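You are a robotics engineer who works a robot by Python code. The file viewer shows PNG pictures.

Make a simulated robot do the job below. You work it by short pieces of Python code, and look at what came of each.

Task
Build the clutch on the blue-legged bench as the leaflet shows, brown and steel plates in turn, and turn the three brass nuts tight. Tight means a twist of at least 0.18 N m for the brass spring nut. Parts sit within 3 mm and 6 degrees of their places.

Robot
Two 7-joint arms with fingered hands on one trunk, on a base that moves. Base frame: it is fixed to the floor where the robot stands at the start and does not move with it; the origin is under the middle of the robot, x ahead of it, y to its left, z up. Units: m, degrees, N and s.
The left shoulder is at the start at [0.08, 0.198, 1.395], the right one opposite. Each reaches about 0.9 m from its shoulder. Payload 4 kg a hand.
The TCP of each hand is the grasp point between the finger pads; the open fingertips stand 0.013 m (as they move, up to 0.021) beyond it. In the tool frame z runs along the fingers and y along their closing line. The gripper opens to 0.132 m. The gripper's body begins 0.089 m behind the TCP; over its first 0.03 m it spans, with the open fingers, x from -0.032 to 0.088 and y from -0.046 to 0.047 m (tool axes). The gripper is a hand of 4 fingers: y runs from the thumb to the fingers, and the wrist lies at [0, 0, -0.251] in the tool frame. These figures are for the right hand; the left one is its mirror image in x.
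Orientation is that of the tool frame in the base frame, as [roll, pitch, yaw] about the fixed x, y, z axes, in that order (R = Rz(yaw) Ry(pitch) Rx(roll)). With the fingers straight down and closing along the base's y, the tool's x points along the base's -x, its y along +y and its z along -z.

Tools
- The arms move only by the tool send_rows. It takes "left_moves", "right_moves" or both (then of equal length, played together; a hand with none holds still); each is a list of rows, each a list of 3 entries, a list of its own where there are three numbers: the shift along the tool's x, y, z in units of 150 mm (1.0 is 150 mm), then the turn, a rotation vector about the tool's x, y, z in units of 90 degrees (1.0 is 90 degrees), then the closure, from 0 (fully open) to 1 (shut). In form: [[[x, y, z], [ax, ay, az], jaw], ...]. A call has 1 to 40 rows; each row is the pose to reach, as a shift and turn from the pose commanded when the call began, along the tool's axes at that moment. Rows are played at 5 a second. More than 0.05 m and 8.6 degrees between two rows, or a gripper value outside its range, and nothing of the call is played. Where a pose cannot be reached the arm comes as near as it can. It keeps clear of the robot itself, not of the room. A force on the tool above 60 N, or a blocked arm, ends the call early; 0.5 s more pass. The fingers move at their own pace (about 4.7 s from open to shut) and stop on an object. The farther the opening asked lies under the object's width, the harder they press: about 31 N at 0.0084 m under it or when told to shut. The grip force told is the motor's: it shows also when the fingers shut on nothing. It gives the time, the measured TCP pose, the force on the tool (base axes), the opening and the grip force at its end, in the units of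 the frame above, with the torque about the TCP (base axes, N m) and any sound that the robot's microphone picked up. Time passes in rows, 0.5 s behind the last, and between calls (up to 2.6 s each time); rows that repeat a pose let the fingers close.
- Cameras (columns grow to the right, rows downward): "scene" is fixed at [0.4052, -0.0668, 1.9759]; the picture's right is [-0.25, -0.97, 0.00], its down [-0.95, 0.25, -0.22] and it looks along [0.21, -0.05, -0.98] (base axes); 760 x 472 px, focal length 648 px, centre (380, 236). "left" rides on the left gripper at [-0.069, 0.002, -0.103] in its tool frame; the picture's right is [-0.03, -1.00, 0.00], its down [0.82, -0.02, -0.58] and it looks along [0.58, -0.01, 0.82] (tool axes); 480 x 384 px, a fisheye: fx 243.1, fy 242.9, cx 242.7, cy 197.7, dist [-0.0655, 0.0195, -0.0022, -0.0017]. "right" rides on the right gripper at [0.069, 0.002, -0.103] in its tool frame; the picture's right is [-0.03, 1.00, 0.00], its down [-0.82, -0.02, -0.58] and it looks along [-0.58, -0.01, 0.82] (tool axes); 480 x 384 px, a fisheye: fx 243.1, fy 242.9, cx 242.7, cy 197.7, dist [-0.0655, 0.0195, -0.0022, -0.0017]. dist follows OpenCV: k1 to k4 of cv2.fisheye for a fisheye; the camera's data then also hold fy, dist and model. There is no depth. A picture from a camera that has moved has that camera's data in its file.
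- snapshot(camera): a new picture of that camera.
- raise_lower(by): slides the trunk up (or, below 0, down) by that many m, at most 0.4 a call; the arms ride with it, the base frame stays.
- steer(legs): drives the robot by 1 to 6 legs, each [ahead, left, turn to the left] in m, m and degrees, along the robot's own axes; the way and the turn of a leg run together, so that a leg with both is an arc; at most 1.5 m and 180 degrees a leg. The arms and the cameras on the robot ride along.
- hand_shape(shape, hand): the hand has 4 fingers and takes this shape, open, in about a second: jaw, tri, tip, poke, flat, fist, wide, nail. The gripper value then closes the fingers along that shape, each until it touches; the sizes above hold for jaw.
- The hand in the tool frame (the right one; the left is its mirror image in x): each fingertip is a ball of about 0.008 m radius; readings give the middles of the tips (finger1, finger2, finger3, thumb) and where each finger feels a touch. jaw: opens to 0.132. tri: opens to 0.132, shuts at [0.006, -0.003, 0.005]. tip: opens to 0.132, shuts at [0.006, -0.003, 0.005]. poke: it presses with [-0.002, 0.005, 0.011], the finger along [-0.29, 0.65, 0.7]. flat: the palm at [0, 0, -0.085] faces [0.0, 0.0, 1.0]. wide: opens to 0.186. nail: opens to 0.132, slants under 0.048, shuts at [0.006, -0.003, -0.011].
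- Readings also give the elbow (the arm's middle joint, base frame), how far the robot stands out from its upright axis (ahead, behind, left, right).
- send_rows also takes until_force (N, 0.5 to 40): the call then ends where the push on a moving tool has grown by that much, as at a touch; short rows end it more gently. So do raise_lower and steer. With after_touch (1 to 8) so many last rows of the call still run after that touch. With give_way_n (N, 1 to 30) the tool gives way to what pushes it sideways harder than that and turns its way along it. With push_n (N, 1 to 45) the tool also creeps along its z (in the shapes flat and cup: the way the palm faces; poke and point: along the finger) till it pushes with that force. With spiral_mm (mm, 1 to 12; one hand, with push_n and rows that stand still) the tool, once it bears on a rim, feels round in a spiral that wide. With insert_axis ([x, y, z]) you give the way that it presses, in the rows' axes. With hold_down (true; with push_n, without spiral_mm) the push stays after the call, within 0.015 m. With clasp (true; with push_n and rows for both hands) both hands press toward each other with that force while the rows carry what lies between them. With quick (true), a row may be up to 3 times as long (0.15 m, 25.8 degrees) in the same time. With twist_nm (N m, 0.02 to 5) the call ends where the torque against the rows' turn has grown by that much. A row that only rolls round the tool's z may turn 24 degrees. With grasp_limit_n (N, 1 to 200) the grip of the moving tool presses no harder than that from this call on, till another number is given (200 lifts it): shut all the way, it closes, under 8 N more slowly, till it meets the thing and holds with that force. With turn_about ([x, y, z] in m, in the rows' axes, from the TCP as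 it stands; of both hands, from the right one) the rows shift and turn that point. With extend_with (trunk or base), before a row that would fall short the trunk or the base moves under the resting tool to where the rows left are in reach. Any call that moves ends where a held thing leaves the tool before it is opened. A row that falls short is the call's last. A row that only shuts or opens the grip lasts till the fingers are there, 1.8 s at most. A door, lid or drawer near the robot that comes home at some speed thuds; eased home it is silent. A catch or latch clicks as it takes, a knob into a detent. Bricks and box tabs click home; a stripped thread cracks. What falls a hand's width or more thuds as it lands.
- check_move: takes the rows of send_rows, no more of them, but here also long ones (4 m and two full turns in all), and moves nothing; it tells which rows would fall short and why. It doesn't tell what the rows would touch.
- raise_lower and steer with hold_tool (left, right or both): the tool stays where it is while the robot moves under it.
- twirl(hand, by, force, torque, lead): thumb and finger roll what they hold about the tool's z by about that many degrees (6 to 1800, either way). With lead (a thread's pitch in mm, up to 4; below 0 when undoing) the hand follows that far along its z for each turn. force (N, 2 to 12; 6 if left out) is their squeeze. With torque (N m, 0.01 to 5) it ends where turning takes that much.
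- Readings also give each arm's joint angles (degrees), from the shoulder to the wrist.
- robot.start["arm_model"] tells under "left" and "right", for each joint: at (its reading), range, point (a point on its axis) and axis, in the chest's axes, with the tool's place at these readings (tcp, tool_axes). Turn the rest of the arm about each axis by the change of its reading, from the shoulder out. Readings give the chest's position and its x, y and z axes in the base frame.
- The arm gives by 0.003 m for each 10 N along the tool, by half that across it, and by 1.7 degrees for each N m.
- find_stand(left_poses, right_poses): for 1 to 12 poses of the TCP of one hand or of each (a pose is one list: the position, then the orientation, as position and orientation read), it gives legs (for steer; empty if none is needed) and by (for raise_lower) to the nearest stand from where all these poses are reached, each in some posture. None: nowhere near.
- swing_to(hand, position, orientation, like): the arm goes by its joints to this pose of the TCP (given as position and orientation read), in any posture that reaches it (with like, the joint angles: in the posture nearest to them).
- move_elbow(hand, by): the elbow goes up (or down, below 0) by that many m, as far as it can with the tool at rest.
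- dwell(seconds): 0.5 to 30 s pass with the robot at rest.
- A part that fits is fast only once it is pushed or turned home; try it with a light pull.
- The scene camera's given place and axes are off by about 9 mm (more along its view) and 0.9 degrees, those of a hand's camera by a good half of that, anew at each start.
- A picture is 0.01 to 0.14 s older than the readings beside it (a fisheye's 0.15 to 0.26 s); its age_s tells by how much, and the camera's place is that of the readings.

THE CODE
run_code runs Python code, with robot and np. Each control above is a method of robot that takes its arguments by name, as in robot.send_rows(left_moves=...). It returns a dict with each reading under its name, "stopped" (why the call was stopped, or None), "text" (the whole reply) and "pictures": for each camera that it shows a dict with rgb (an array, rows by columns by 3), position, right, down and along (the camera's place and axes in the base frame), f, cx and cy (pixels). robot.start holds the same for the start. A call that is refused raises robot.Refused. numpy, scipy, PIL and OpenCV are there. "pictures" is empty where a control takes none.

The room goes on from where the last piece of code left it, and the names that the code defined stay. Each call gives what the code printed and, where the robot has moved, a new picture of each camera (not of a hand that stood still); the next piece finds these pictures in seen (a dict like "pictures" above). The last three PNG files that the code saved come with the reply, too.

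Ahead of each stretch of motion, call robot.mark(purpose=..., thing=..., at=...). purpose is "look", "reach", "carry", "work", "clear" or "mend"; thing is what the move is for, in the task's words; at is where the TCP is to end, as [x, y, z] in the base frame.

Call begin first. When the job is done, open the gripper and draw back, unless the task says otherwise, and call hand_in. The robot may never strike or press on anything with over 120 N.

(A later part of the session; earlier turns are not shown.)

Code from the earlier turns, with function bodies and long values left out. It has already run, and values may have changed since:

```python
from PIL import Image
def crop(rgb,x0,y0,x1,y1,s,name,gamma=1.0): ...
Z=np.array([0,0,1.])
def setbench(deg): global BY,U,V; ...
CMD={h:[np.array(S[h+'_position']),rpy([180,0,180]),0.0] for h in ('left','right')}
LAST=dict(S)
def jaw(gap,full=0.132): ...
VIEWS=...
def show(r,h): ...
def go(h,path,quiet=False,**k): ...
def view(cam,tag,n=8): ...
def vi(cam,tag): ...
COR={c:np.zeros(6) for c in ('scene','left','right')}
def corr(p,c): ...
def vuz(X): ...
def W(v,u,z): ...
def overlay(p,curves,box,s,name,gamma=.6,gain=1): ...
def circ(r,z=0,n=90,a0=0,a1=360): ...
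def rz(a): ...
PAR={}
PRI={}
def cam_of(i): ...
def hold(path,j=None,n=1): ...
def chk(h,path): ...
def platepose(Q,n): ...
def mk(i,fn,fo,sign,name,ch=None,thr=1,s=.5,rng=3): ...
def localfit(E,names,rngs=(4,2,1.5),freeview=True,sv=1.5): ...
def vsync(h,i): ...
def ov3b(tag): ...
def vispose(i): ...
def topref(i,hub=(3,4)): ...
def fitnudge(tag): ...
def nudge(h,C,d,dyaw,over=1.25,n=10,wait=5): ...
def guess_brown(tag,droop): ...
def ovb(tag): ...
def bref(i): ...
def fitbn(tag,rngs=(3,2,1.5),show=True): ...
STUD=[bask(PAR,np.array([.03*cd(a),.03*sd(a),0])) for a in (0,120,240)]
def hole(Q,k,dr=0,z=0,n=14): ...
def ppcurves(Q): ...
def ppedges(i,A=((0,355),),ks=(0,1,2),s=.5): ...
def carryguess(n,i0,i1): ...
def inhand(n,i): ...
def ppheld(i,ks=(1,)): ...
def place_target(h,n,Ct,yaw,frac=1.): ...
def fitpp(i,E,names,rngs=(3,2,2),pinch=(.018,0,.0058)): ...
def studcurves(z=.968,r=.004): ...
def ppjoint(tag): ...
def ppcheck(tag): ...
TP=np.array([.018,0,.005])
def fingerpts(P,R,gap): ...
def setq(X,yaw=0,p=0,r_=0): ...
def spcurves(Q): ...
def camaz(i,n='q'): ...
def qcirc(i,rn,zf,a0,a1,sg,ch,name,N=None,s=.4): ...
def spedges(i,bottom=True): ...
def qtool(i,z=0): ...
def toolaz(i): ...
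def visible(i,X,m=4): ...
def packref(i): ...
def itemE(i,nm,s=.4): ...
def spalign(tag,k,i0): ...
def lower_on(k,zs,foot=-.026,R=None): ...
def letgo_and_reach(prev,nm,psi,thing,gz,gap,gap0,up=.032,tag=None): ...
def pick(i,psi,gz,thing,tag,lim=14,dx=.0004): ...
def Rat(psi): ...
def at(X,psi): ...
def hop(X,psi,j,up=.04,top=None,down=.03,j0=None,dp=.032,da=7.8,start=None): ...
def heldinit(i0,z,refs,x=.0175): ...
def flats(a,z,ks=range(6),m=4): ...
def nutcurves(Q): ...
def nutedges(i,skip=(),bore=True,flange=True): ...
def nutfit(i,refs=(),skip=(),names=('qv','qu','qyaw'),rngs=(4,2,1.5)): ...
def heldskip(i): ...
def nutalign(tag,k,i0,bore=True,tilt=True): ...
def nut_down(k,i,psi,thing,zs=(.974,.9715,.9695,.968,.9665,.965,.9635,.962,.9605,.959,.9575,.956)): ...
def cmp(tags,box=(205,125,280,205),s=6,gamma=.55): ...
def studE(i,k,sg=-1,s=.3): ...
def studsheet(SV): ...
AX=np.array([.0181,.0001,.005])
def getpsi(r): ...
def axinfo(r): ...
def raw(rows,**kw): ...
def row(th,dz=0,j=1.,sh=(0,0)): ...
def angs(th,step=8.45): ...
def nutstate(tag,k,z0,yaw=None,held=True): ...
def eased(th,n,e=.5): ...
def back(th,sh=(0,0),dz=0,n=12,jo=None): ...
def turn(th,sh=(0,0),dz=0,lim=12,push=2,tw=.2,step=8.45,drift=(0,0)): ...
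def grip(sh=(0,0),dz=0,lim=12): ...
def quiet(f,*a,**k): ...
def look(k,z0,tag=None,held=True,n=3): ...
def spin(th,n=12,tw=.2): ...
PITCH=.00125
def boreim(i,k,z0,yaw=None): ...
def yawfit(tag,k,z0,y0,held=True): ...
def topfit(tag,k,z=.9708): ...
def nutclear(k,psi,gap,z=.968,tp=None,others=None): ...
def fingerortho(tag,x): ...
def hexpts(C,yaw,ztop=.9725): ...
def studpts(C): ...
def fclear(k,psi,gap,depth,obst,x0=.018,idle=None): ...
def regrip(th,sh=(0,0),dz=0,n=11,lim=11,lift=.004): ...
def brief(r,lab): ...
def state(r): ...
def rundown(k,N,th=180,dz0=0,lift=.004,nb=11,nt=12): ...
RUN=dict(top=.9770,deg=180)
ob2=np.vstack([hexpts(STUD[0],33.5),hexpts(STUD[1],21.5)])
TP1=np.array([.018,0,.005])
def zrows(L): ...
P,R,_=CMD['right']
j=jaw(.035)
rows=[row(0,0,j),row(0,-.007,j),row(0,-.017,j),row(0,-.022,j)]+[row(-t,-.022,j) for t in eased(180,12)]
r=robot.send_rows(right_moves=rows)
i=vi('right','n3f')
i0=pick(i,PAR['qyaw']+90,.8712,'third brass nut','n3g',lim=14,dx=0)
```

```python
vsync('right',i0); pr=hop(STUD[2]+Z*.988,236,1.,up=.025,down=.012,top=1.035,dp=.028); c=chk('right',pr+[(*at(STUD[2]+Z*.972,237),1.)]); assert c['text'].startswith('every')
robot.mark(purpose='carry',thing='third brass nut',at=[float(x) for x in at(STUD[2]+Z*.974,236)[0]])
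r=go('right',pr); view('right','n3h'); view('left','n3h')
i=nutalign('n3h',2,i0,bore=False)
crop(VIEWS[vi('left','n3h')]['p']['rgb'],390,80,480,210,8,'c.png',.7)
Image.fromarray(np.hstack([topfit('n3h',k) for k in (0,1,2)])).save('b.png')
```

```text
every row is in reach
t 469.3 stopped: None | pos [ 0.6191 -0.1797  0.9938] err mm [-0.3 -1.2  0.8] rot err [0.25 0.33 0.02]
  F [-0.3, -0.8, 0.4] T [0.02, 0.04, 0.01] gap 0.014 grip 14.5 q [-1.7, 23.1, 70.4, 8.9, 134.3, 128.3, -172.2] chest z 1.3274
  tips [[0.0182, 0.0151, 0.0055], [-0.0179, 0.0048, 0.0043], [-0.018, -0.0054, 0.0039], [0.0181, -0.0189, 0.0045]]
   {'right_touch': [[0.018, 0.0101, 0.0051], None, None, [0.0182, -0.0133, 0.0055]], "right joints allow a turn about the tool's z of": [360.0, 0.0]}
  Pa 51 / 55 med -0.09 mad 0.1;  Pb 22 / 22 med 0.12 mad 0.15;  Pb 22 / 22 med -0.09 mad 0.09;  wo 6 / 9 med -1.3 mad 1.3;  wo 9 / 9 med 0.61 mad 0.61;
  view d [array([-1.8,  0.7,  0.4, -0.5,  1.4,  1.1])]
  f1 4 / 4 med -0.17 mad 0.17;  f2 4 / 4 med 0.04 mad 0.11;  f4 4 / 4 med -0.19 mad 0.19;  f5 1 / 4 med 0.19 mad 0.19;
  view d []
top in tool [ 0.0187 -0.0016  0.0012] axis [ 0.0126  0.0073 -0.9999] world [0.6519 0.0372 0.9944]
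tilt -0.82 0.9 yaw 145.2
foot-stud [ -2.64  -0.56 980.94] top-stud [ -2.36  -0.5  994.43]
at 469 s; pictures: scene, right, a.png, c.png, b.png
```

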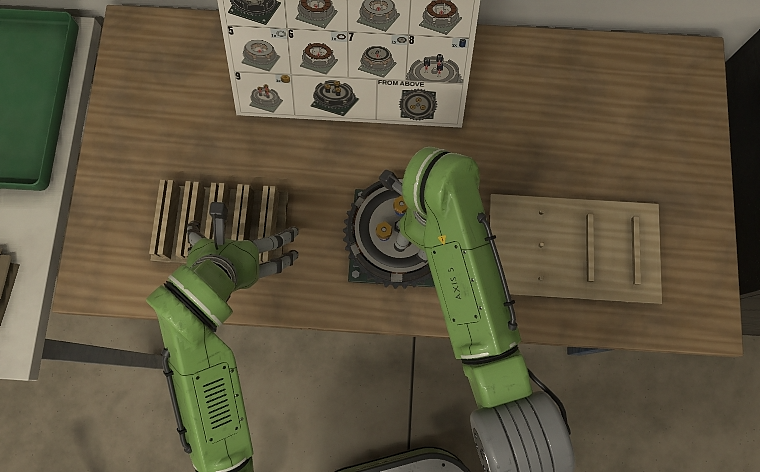

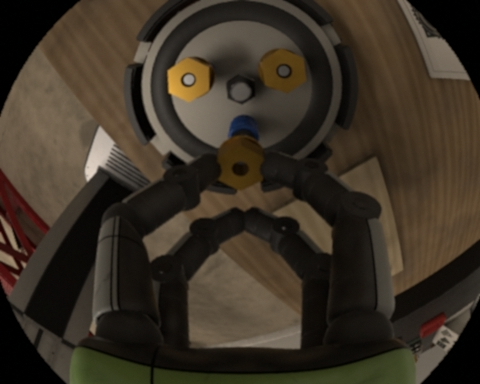

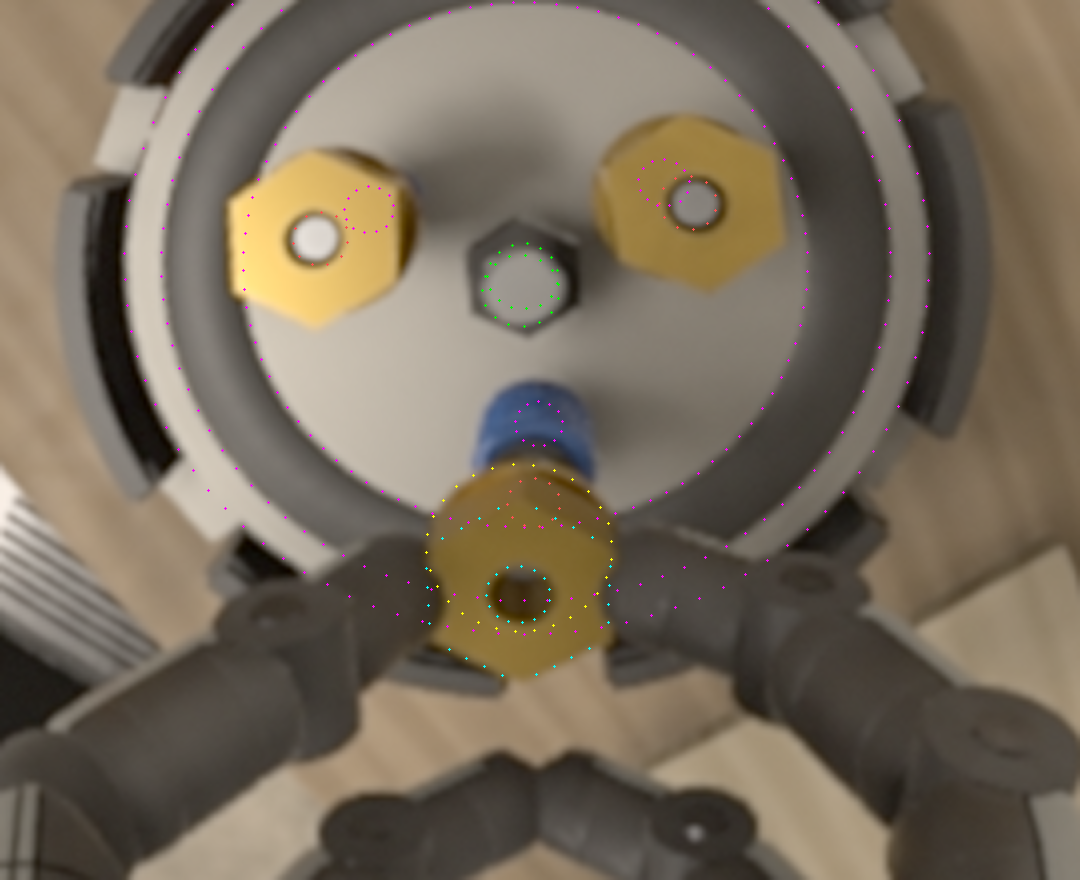

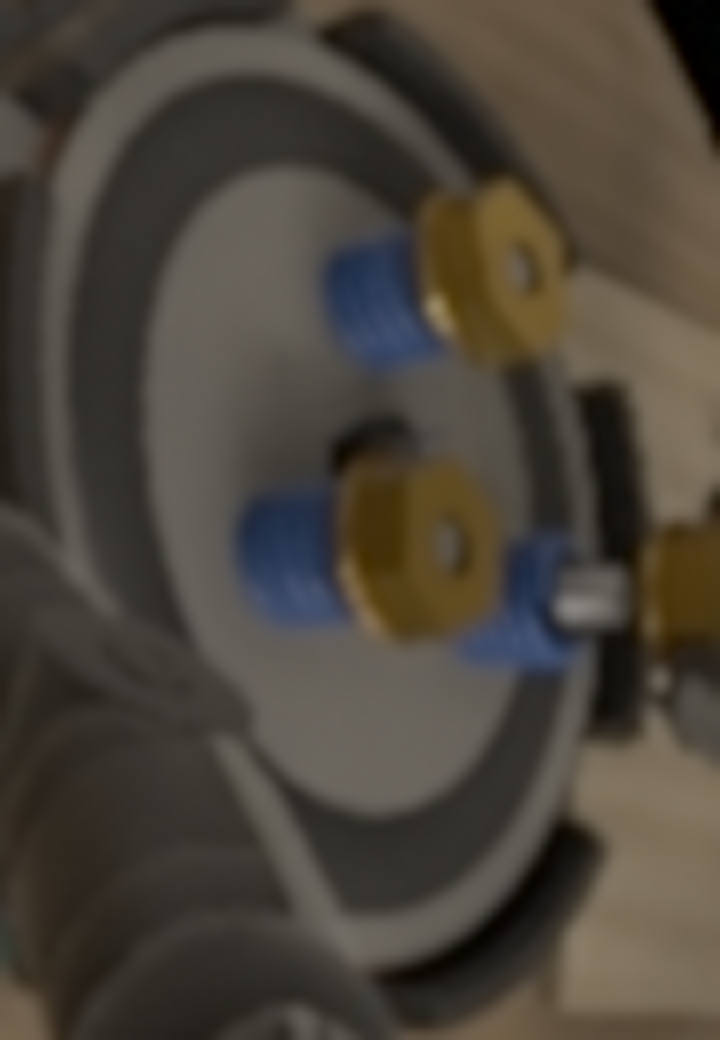

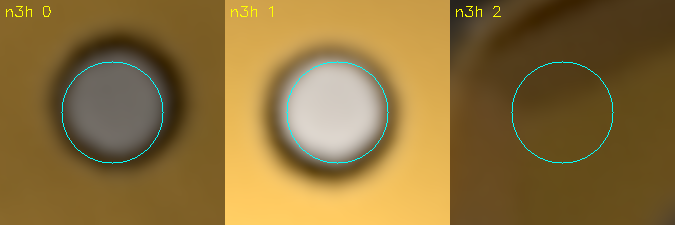

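```python
STUD[2]=STUD[2]+V*.0002
r=nut_down(2,i,233.5,'third brass nut',zs=(.9775,.9745,.972,.970,.9685,.967,.9655,.964,.9625,.961,.9595))
view('right','n3i'); view('left','n3i'); i1=i; i=nutalign('n3i',2,i1,bore=False)
crop(VIEWS[vi('left','n3i')]['p']['rgb'],390,80,480,210,8,'c.png',.7)
```

```text
t 471.2 stopped: stopped in row 7 (right hand): the force on the tool changed by as much as was asked; the commanded pose now lies on the row's line, as far along as the tool got | pos [ 0.6236 -0.1808  0.9842] err mm [ 4.1 -1.2 10. ] rot err [ 0.12 -0.16  0.42]
  F [0.2, 0.1, 1.4] T [0.01, -0.02, 0.0] gap 0.0141 grip 14.0 q [-1.7, 22.5, 66.8, 14.0, 133.6, 129.2, -170.7] chest z 1.3226
  tips [[0.0182, 0.0151, 0.0055], [-0.0179, 0.0048, 0.0043], [-0.018, -0.0054, 0.0039], [0.0181, -0.0189, 0.0045]]
   {'right_touch': [[0.019, 0.0097, 0.0046], None, None, [0.0176, -0.013, 0.0039]], "right joints allow a turn about the tool's z of": [360.0, 0.0], 'stopped in row 7 (right hand)': "the force on the tool changed by as much as was asked; the commanded pose now lies on the row's line, as far along as the tool got"}
  Pa 44 / 49 med -0.0 mad 0.1;  Pb 20 / 20 med 0.36 mad 0.36;  Pb 19 / 19 med -0.23 mad 0.23;  wo 5 / 5 med -0.16 mad 0.16;  wo 9 / 9 med -0.86 mad 0.86;  wo 9 / 9 med 0.3 mad 0.3;
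  view d [array([-5.2,  0.5, -0.6,  0. , 25.6,  0.5])]
  f1 4 / 4 med -0.09 mad 0.3;  f2 4 / 4 med -0.03 mad 0.1;  f4 4 / 4 med -0.06 mad 0.1;  f5 0 / 4;
  view d []
top in tool [ 0.0184 -0.0009  0.0011] axis [ 0.0202  0.0085 -0.9998] world [0.6552 0.0375 0.983 ]
tilt 0.75 0.89 yaw 143.0
foot-stud [  0.74  -0.5  969.48] top-stud [  0.73  -0.23 982.97]
at 471 s; pictures: scene, right, a.png, c.png
```

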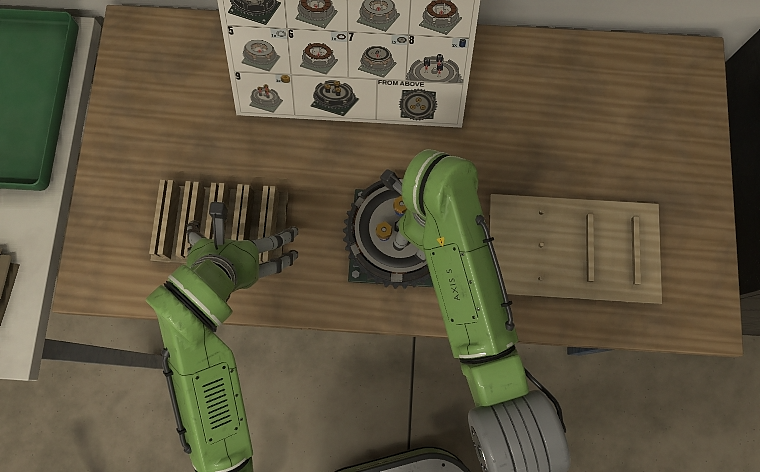

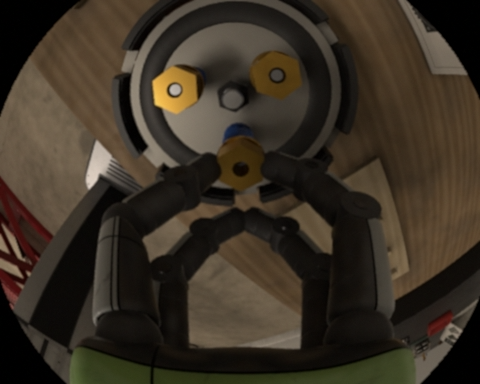

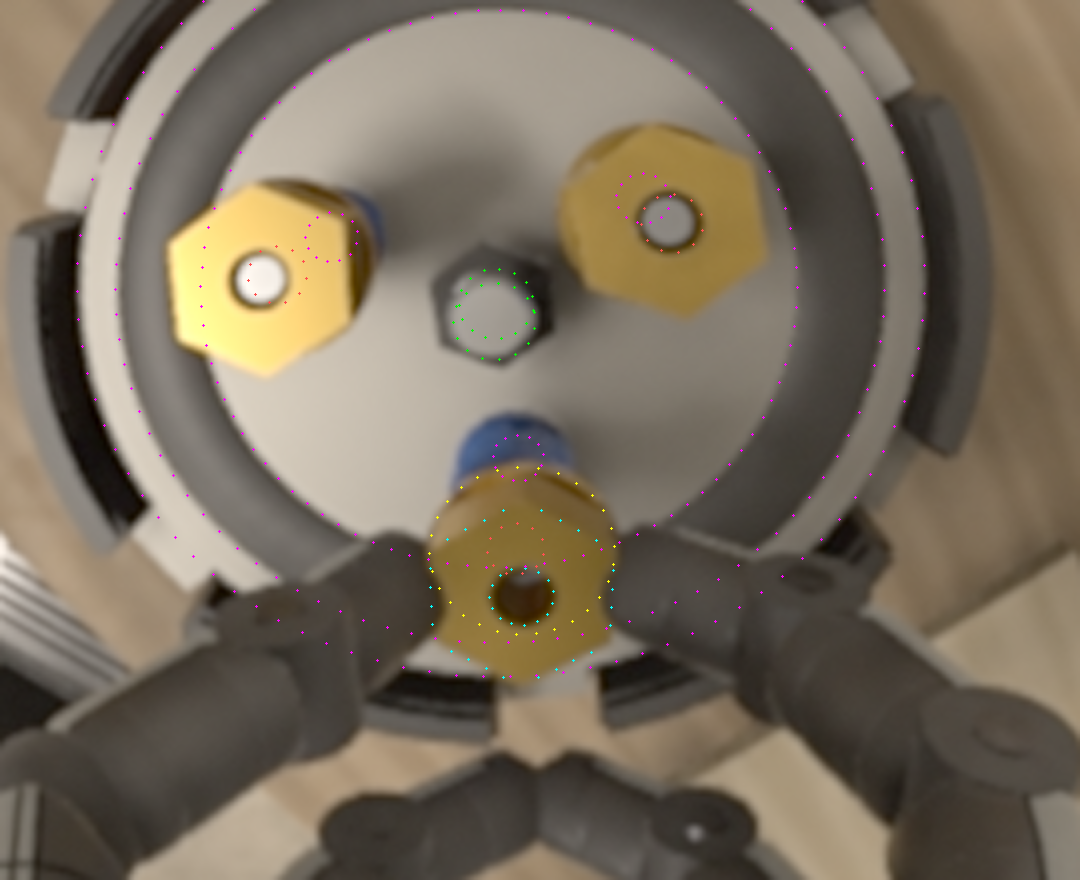

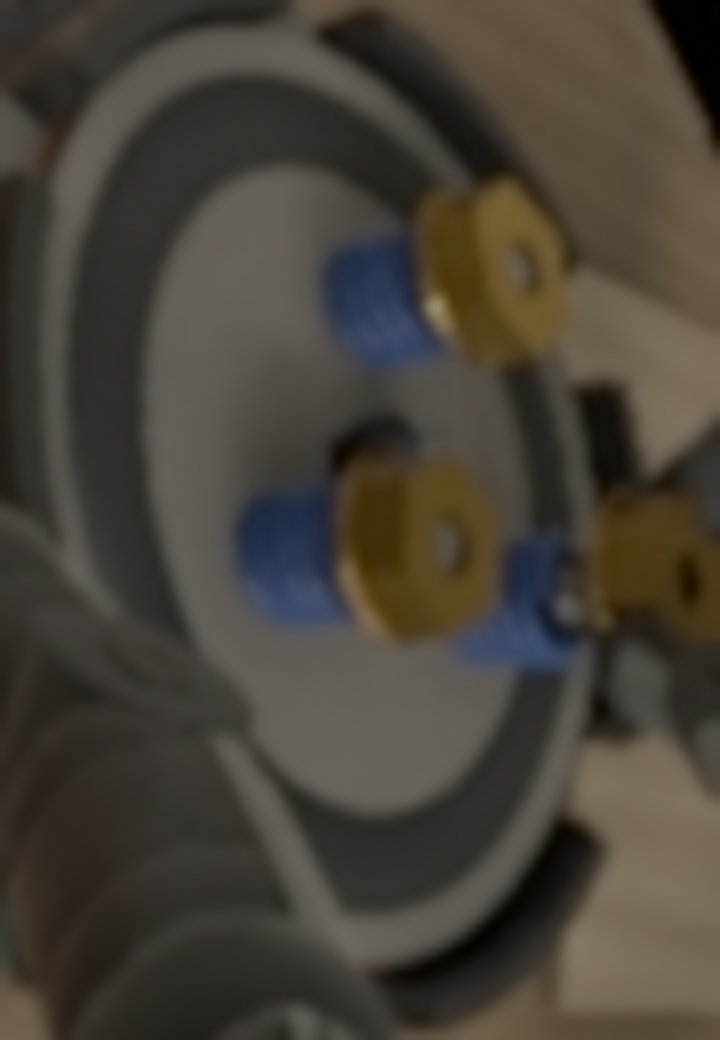

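```python
def boreE(i,k): return mk(i,lambda Q:STUD[k]+circ(Q['Nb'],.9725,24),lambda Q:STUD[k]+circ(Q['Nb']+.001,.9725,24),1,'bore%d'%k,(1,0,-1),.8,.3)
def refit(i):
    VIEWS[i]['d']=np.zeros(6); VIEWS[i]['c']=corr(VIEWS[i]['p'],COR['right']); quiet(localfit,packref(i),[],(5,2),sv=.6)
    localfit([boreE(i,0),boreE(i,1)],[],(2,1.5),sv=2)
for t in ('n3h','n3i'):
    j=vi('right',t); refit(j); P,R=vispose(j); A=np.array([.0186,-.0016 if t=='n3h' else -.0010,.0012])
    print(t,'top-stud',(vuz(P+R@A-STUD[2])*1e3).round(2),'tilt',(R[:,2]*1e3).round(1))
m=(STUD[0]+STUD[1])/2; d=STUD[1]-STUD[0]; print('equilateral - model',(vuz(m+np.cross(Z,d)*np.sqrt(3)/2-STUD[2])*1e3).round(2),np.linalg.norm(d), 'with 45 mm',(vuz(m+np.cross(Z,d)/np.linalg.norm(d)*.045-STUD[2])*1e3).round(2))
Image.fromarray(np.hstack([topfit(t,k) for t in('n3h','n3i') for k in (0,1,2)])).save('b.png')
ims=[]
for t in ('n2t','w179','n2e'):
    j=vi('right',t); ims+=[topfit(t,1),topfit(t,2)]
Image.fromarray(np.hstack(ims)).save('c.png')
overlay(cam_of(vi('right','n3i')),[studcurves(.9708,.0032),STUD[2]+circ(.0095,.929,30)],(200,110,290,200),10,'a.png',.6,1.6)
```

```text
bore0 24 / 24 med 0.2 mad 0.2;  bore1 24 / 24 med 0.19 mad 0.19;
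  view d [array([-1.7,  0.6,  1.2, -0.8,  0.5, -3.2])]
n3h top-stud [ -2.94  -0.86 993.69] tilt [  -9.     6.3 -999.9]
  bore0 24 / 24 med 0.24 mad 0.24;  bore1 24 / 24 med 0.2 mad 0.2;
  view d [array([-1.1,  0.5,  0.1, -0.5,  0.7, -2.4])]
n3i top-stud [  1.47  -1.14 982.25] tilt [    3.      3.4 -1000. ]
equilateral - model [-0.12  0.36  0.  ] 0.051105641990183096 with 45 mm [-0.48 -0.29  0.  ]
at 471 s; pictures: b.png, c.png, a.png
```

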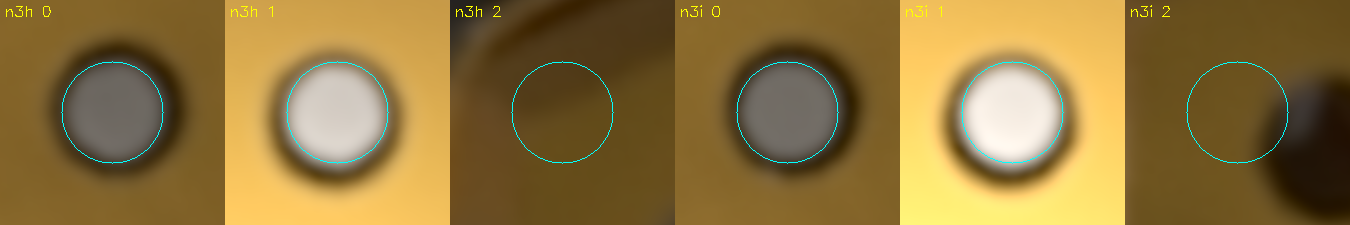

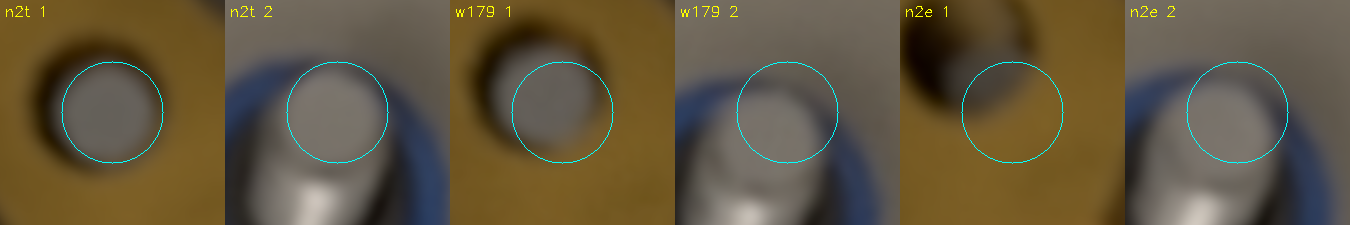

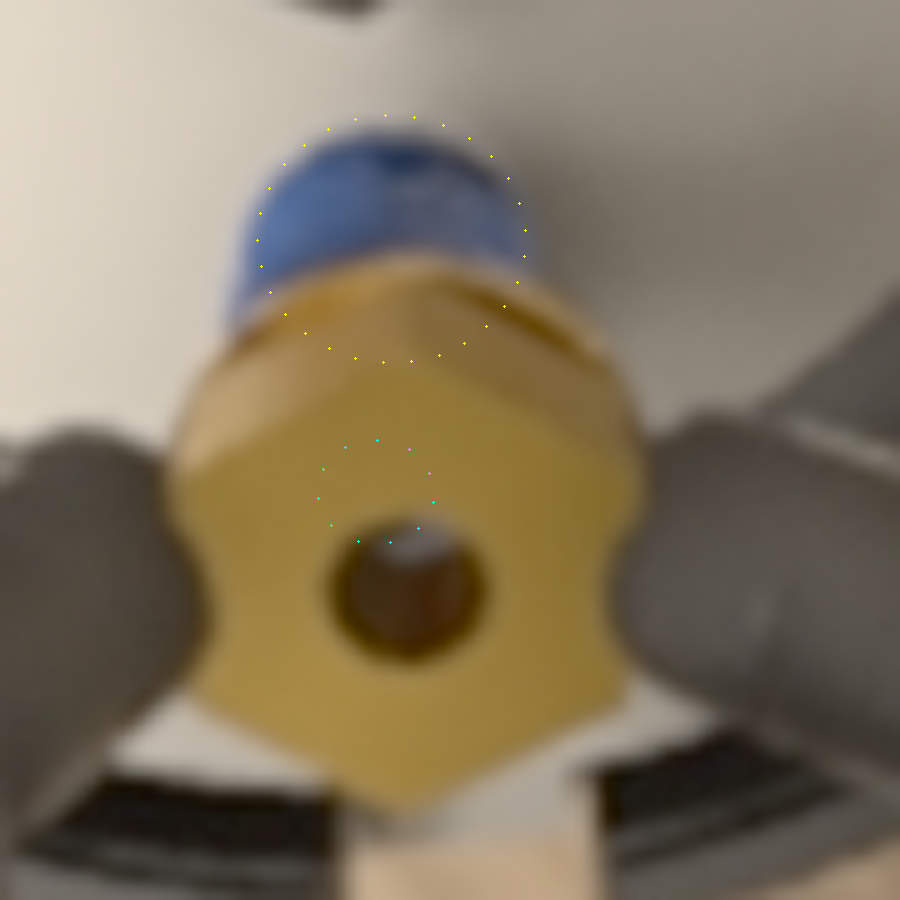

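```python
i=vi('right','n3i'); vsync('right',i); AX[:]=[.0183,-.0008,.005]
sh=(.0001,-.0019)
r=quiet(raw,[row(0,-.0003,1.,sh)]+[row(0,d,1.,sh) for d in (.0005,.002,.0035,.005,.0065,.008)],until_force=3); brief(r,'down')
view('right','n3j'); view('left','n3j'); i=vi('right','n3j'); refit(i); P,R=vispose(i); print('top-stud',(vuz(P+R@np.array([.0186,-.001,.0012])-STUD[2])*1e3).round(2))
overlay(cam_of(i),[studcurves(.9708,.0032),STUD[2]+circ(.0095,.929,30)],(200,110,290,200),10,'a.png',.6,1.6)
crop(VIEWS[vi('left','n3j')]['p']['rgb'],390,80,480,210,8,'c.png',.7)
```

```text
down t 473.5 axis [-13.2 -26.3 971.8] psi -126.1 Ftool [-1.9 -0.3 -0.7] Tz 0.02 Tax 0.014 grip 13.9 touch [[19.3, 10.2, 6.1], '-', '-', [17.7, -13.2, 3.7]] stopped in row 7 (right hand): the force on the tool changed by as much as was asked; the commanded pose now lies on the row's line, as far along as the tool got 
  bore0 24 / 24 med 0.28 mad 0.28;  bore1 24 / 24 med 0.21 mad 0.21;
  view d [array([-0.5,  0.1,  0.4, -0.4,  0.9, -2. ])]
top-stud [ -0.76  -0.36 975.61]
at 473 s; pictures: scene, right, a.png, c.png
```

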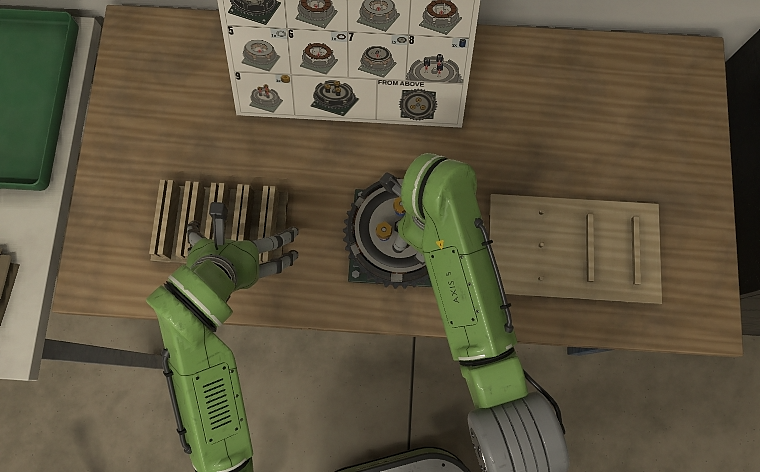

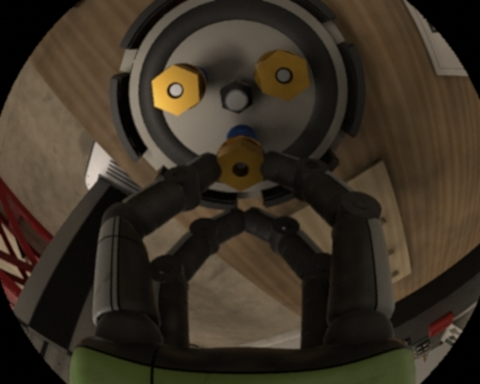

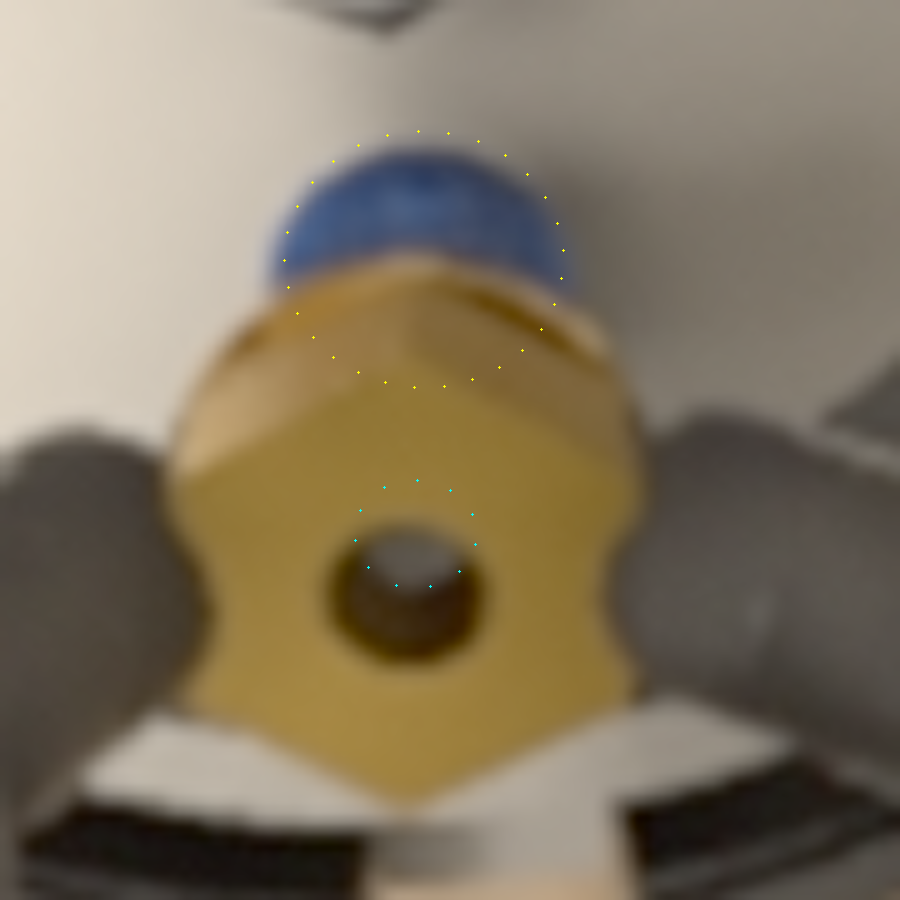

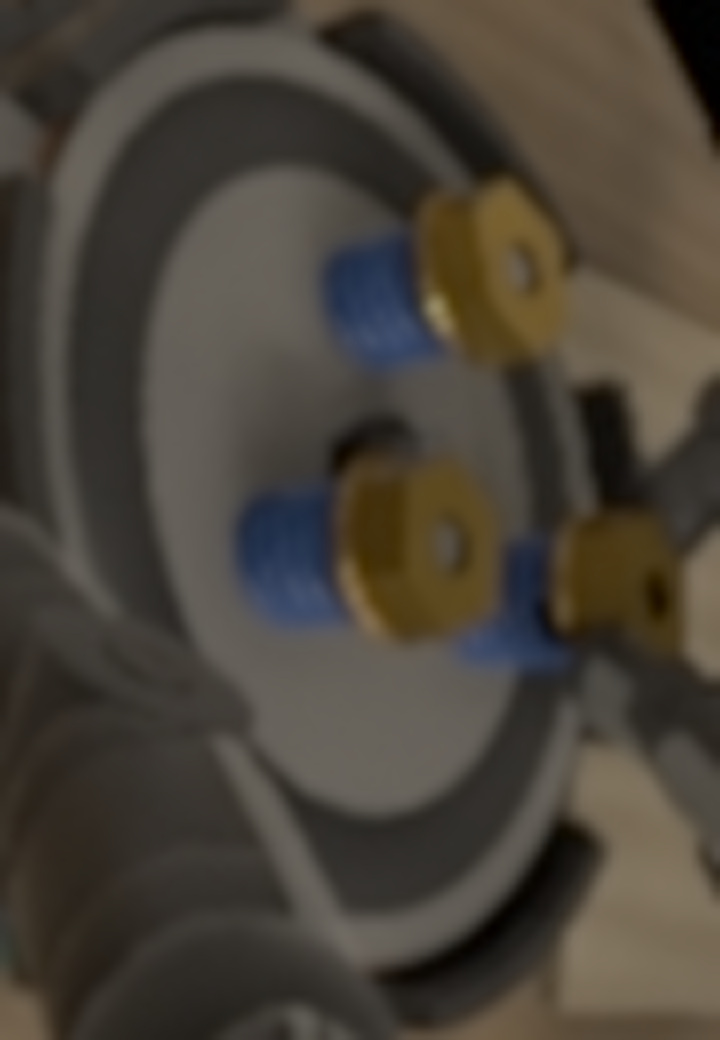

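```python
vsync('right',i)
robot.mark(purpose='work',thing='third brass nut',at=[float(x) for x in at(STUD[2]+Z*.9695,180)[0]])
r=quiet(raw,[row(t,0,1.,(-.0005,0)) for t in angs(79.5)],push_n=3,twist_nm=.2); brief(r,'start'); print(r['right_joint angles'])
q,z=look(2,.977,'n3k',n=4)
assert not r['stopped']
za,F,_=state(LAST); JO=jaw(.032); AX[:]=[.0183,.0001,.005]
sh=F[:2]*.0003+np.array([0,(q[1]-.0004)])
T=eased(80,6); rows=[row(0,0,JO)]+[row(-t,-.0022*min(1,(m+1)/2),JO,sh*min(1,(m+1)/2)) for m,t in enumerate(T)]
r=quiet(raw,rows,quick=True); brief(r,'open'); print(r['right_fingertips'],r['right_joint angles'])
q,z=look(2,.977,'n3l',held=False,n=4)
Image.fromarray(np.hstack([boreim(vi('right',t),k,z_,y) for t,k,z_,y in (('n3j',2,.977,None),('n3k',2,.977,None),('n3l',2,.977,4))])).save('b.png')
```

```text
start t 476.0 axis [-14.9 -25.5 972.4] psi 153.8 Ftool [-0.6  0.8 -1.8] Tz 0.02 Tax 0.034 grip 14.4 touch [[18.7, 10.0, 4.9], '-', '-', [18.3, -13.4, 4.7]]  
[-4.5, 23.2, 54.6, 30.4, 127.3, 138.1, -94.0]
    nut in tool [20.2 -0.6 -2.9] world [  0.1  -0.1 980. ] yaw 3.4
open t 479.0 axis [-14.1 -26.7 972.6] psi -126.1 Ftool [-0.7 -0.2  0.3] Tz 0.0 Tax -0.003 grip 0.0 touch []  
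[[0.0172, 0.0235, 0.005], [-0.0177, 0.0239, 0.0048], [-0.0181, -0.0228, 0.0046], [0.0183, -0.0242, 0.0045]] [-2.0, 21.1, 66.7, 15.4, 133.8, 128.7, -170.3]
    nut in tool [19.6 -0.3 -0. ] world [  0.    0.5 977.9] yaw 5.7
at 479 s; pictures: scene, right, a.png, b.png
```

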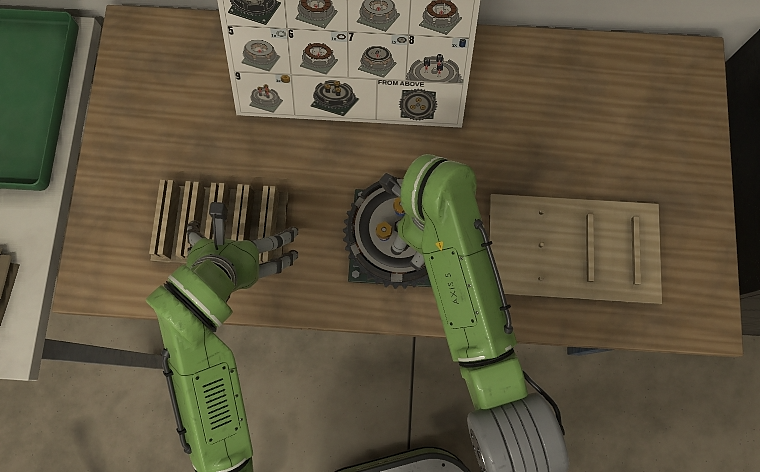

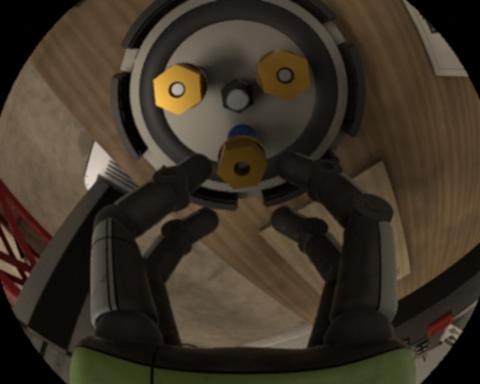

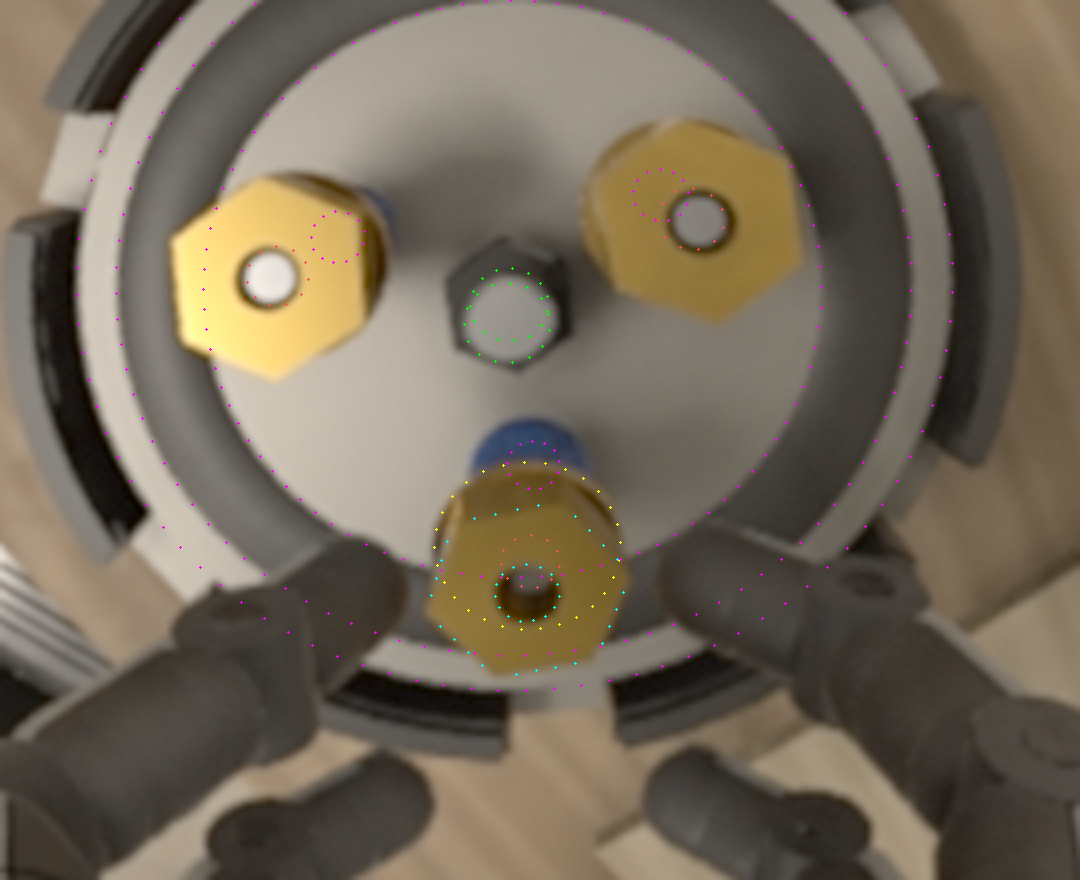

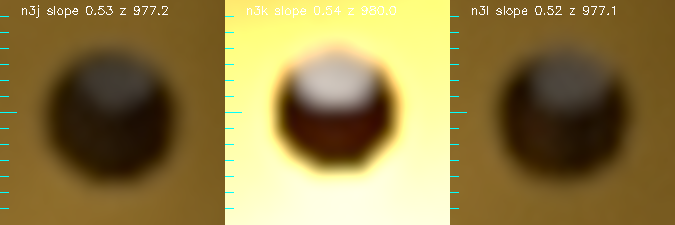

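```python
JC=jaw(.0125)
r=quiet(raw,[row(0,0,JC)],grasp_limit_n=11); brief(r,'grip')
r=quiet(raw,[row(t,0,JC) for t in angs(80)],push_n=2,twist_nm=.2); brief(r,'turn')
def look3(tag,yaw,z0,n=3):
    view('right',tag,n); i=vi('right',tag); VIEWS[i]['d']=np.zeros(6); quiet(localfit,packref(i),[],(5,2),sv=.6)
    setq(STUD[2]+Z*z0,yaw); PRI['qyaw']=(yaw,20); quiet(nutfit,i,skip=heldskip(i)); P,R=vispose(i); C,_=platepose(PAR,'q'); q=R.T@(C-P)
    print('    nut in tool',(q*1e3).round(1),'world',(vuz(C-STUD[2])*1e3).round(1),'yaw',round(PAR['qyaw'],1),'expected',round(yaw,1))
    overlay(cam_of(i),nutcurves(PAR),(110,20,380,240),4,'a.png',.7,1.); return q,PAR['qyaw']
q,yw=look3('n3m',5.7-80,.977)
```

```text
grip t 480.1 axis [-14.4 -26.7 972.1] psi -126.2 Ftool [ 1.5  0.1 -0.4] Tz -0.04 Tax -0.038 grip 10.2 touch [[20.3, 12.7, 4.6], '-', '-', [16.4, -13.0, 4.1]]  {'right_mean force': [-0.09, 0.26, -0.02]}
turn t 482.6 axis [-13.5 -27.4 971.4] psi 154.1 Ftool [ 0.5 -0.1 -2.1] Tz 0.04 Tax 0.039 grip 10.9 touch [[19.1, 11.0, 4.4], '-', '-', [18.3, -11.8, 4.8]]  
    nut in tool [18.6 -0.2 -0.3] world [ -0.9   0.6 977. ] yaw -64.9 expected -74.3
at 483 s; pictures: scene, right, a.png
```

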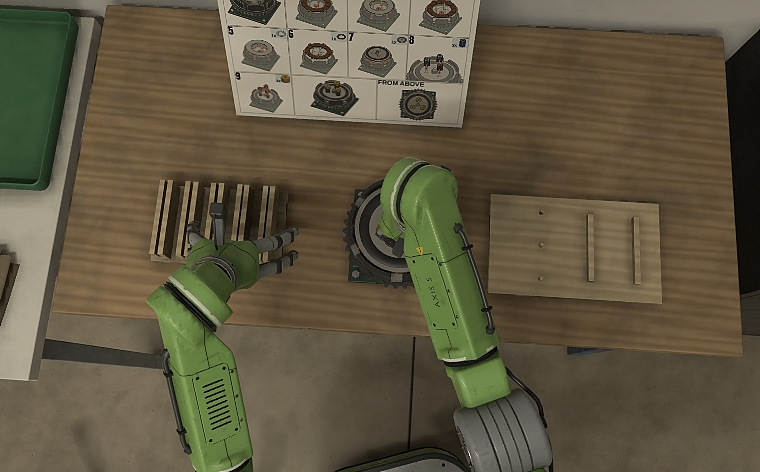

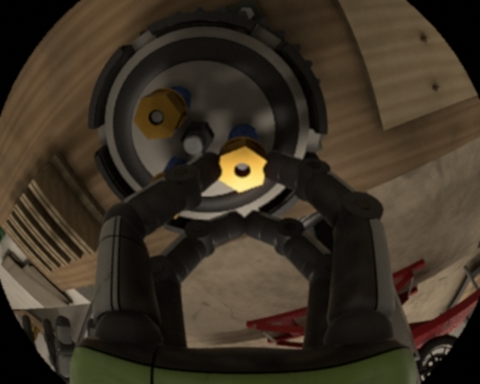

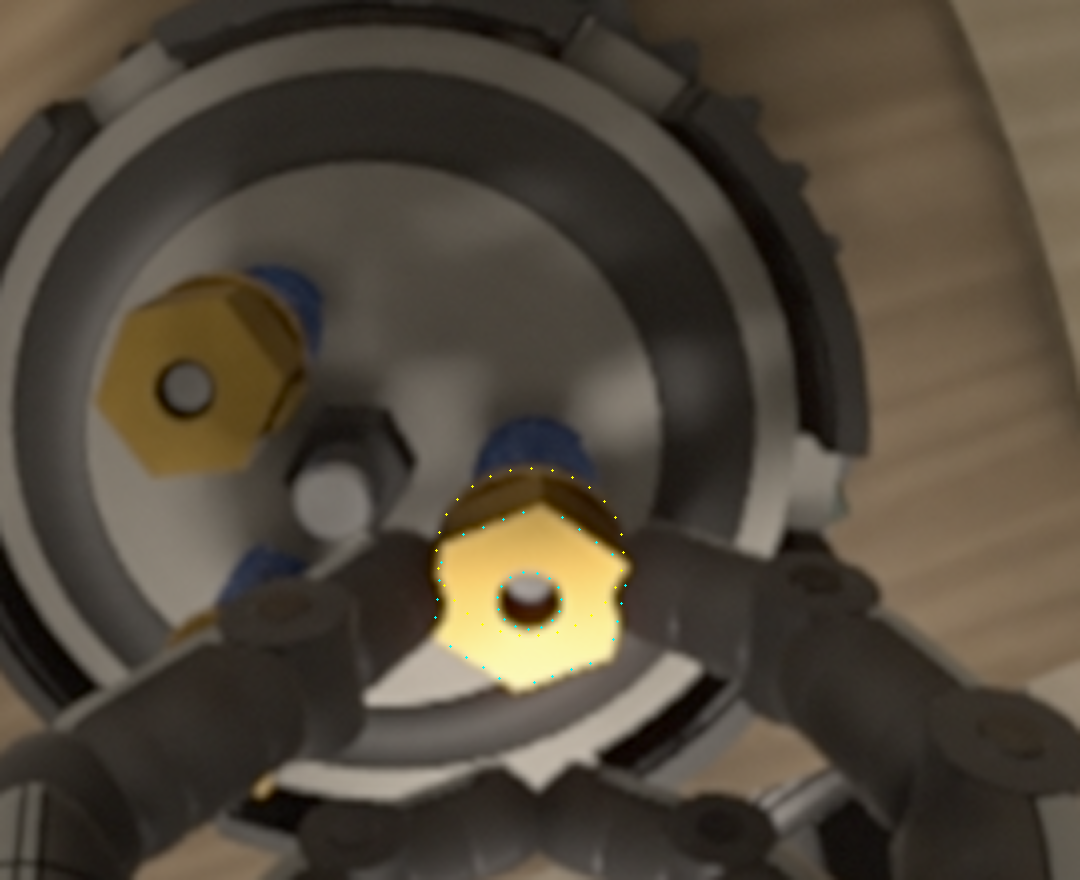

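```python
def ratchet(n,first=(60,60),sh=(0,0),dz=0,lim=11):
    rows=[]; a=0; z=0; sh=np.array(sh)
    for c in range(n):
        b,t=first if c==0 else (60,60)
        rows.append(row(a,z,JO,sh*(c>0)))
        for m,x in enumerate(eased(b,4,.4)): f=min(1,(m+1)/2) if c==0 else 1; rows.append(row(a-x,z+(dz*f if c==0 else 0),JO,sh*f))
        a-=b; z+=dz*(c==0); rows.append(row(a,z,JC,sh))
        rows+=[row(a+x,z+PITCH*x/360,JC,sh) for x in eased(t,5,.6)]; a+=t; z+=PITCH*t/360
        RUN['yaw']-=t; RUN['top']-=PITCH*t/360
    r=quiet(raw,rows,quick=True,grasp_limit_n=lim); brief(r,'turn')
    q,yw=look3('w%d'%len(VIEWS),RUN['yaw'],RUN['top']); lag=yw-RUN['yaw']; RUN['yaw']=yw; RUN['deg']=83.5-yw; RUN['q']=q; RUN['off']=(getpsi(r)+90-yw+30)%60-30
    print('    ',{k:np.round(v,4).tolist() for k,v in RUN.items()})
    return not r['stopped'] and np.abs(r['right_ft_force']).max()<7 and abs(lag)<8 and state(r)[2]<.12
RUN=dict(top=.977,yaw=-64.9)
ok=ratchet(3,(51,40),(0,-.0002),-.0028)
Image.fromarray(np.hstack([boreim(vi('right',t),2,.977,y) for t,y in (('n3k',None),('n3m',55),(VIEWS[-1]['tag'],None))])).save('b.png')
```

```text
turn t 494.3 axis [-13.4 -24.8 972.8] psi 165.1 Ftool [-0.1 -0.  -0.1] Tz 0.03 Tax 0.029 grip 10.5 touch [[18.4, 11.9, 6.2], '-', '-', [18.9, -11.7, 4.5]]  
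    nut in tool [19.   0.4  1.3] world [ -1.3   0.4 976.4] yaw -218.7 expected -224.9
     {'top': 0.9764, 'yaw': -218.7314, 'deg': 302.2314, 'q': [0.019, 0.0004, 0.0013], 'off': -6.1481}
at 494 s; pictures: scene, right, a.png, b.png
```

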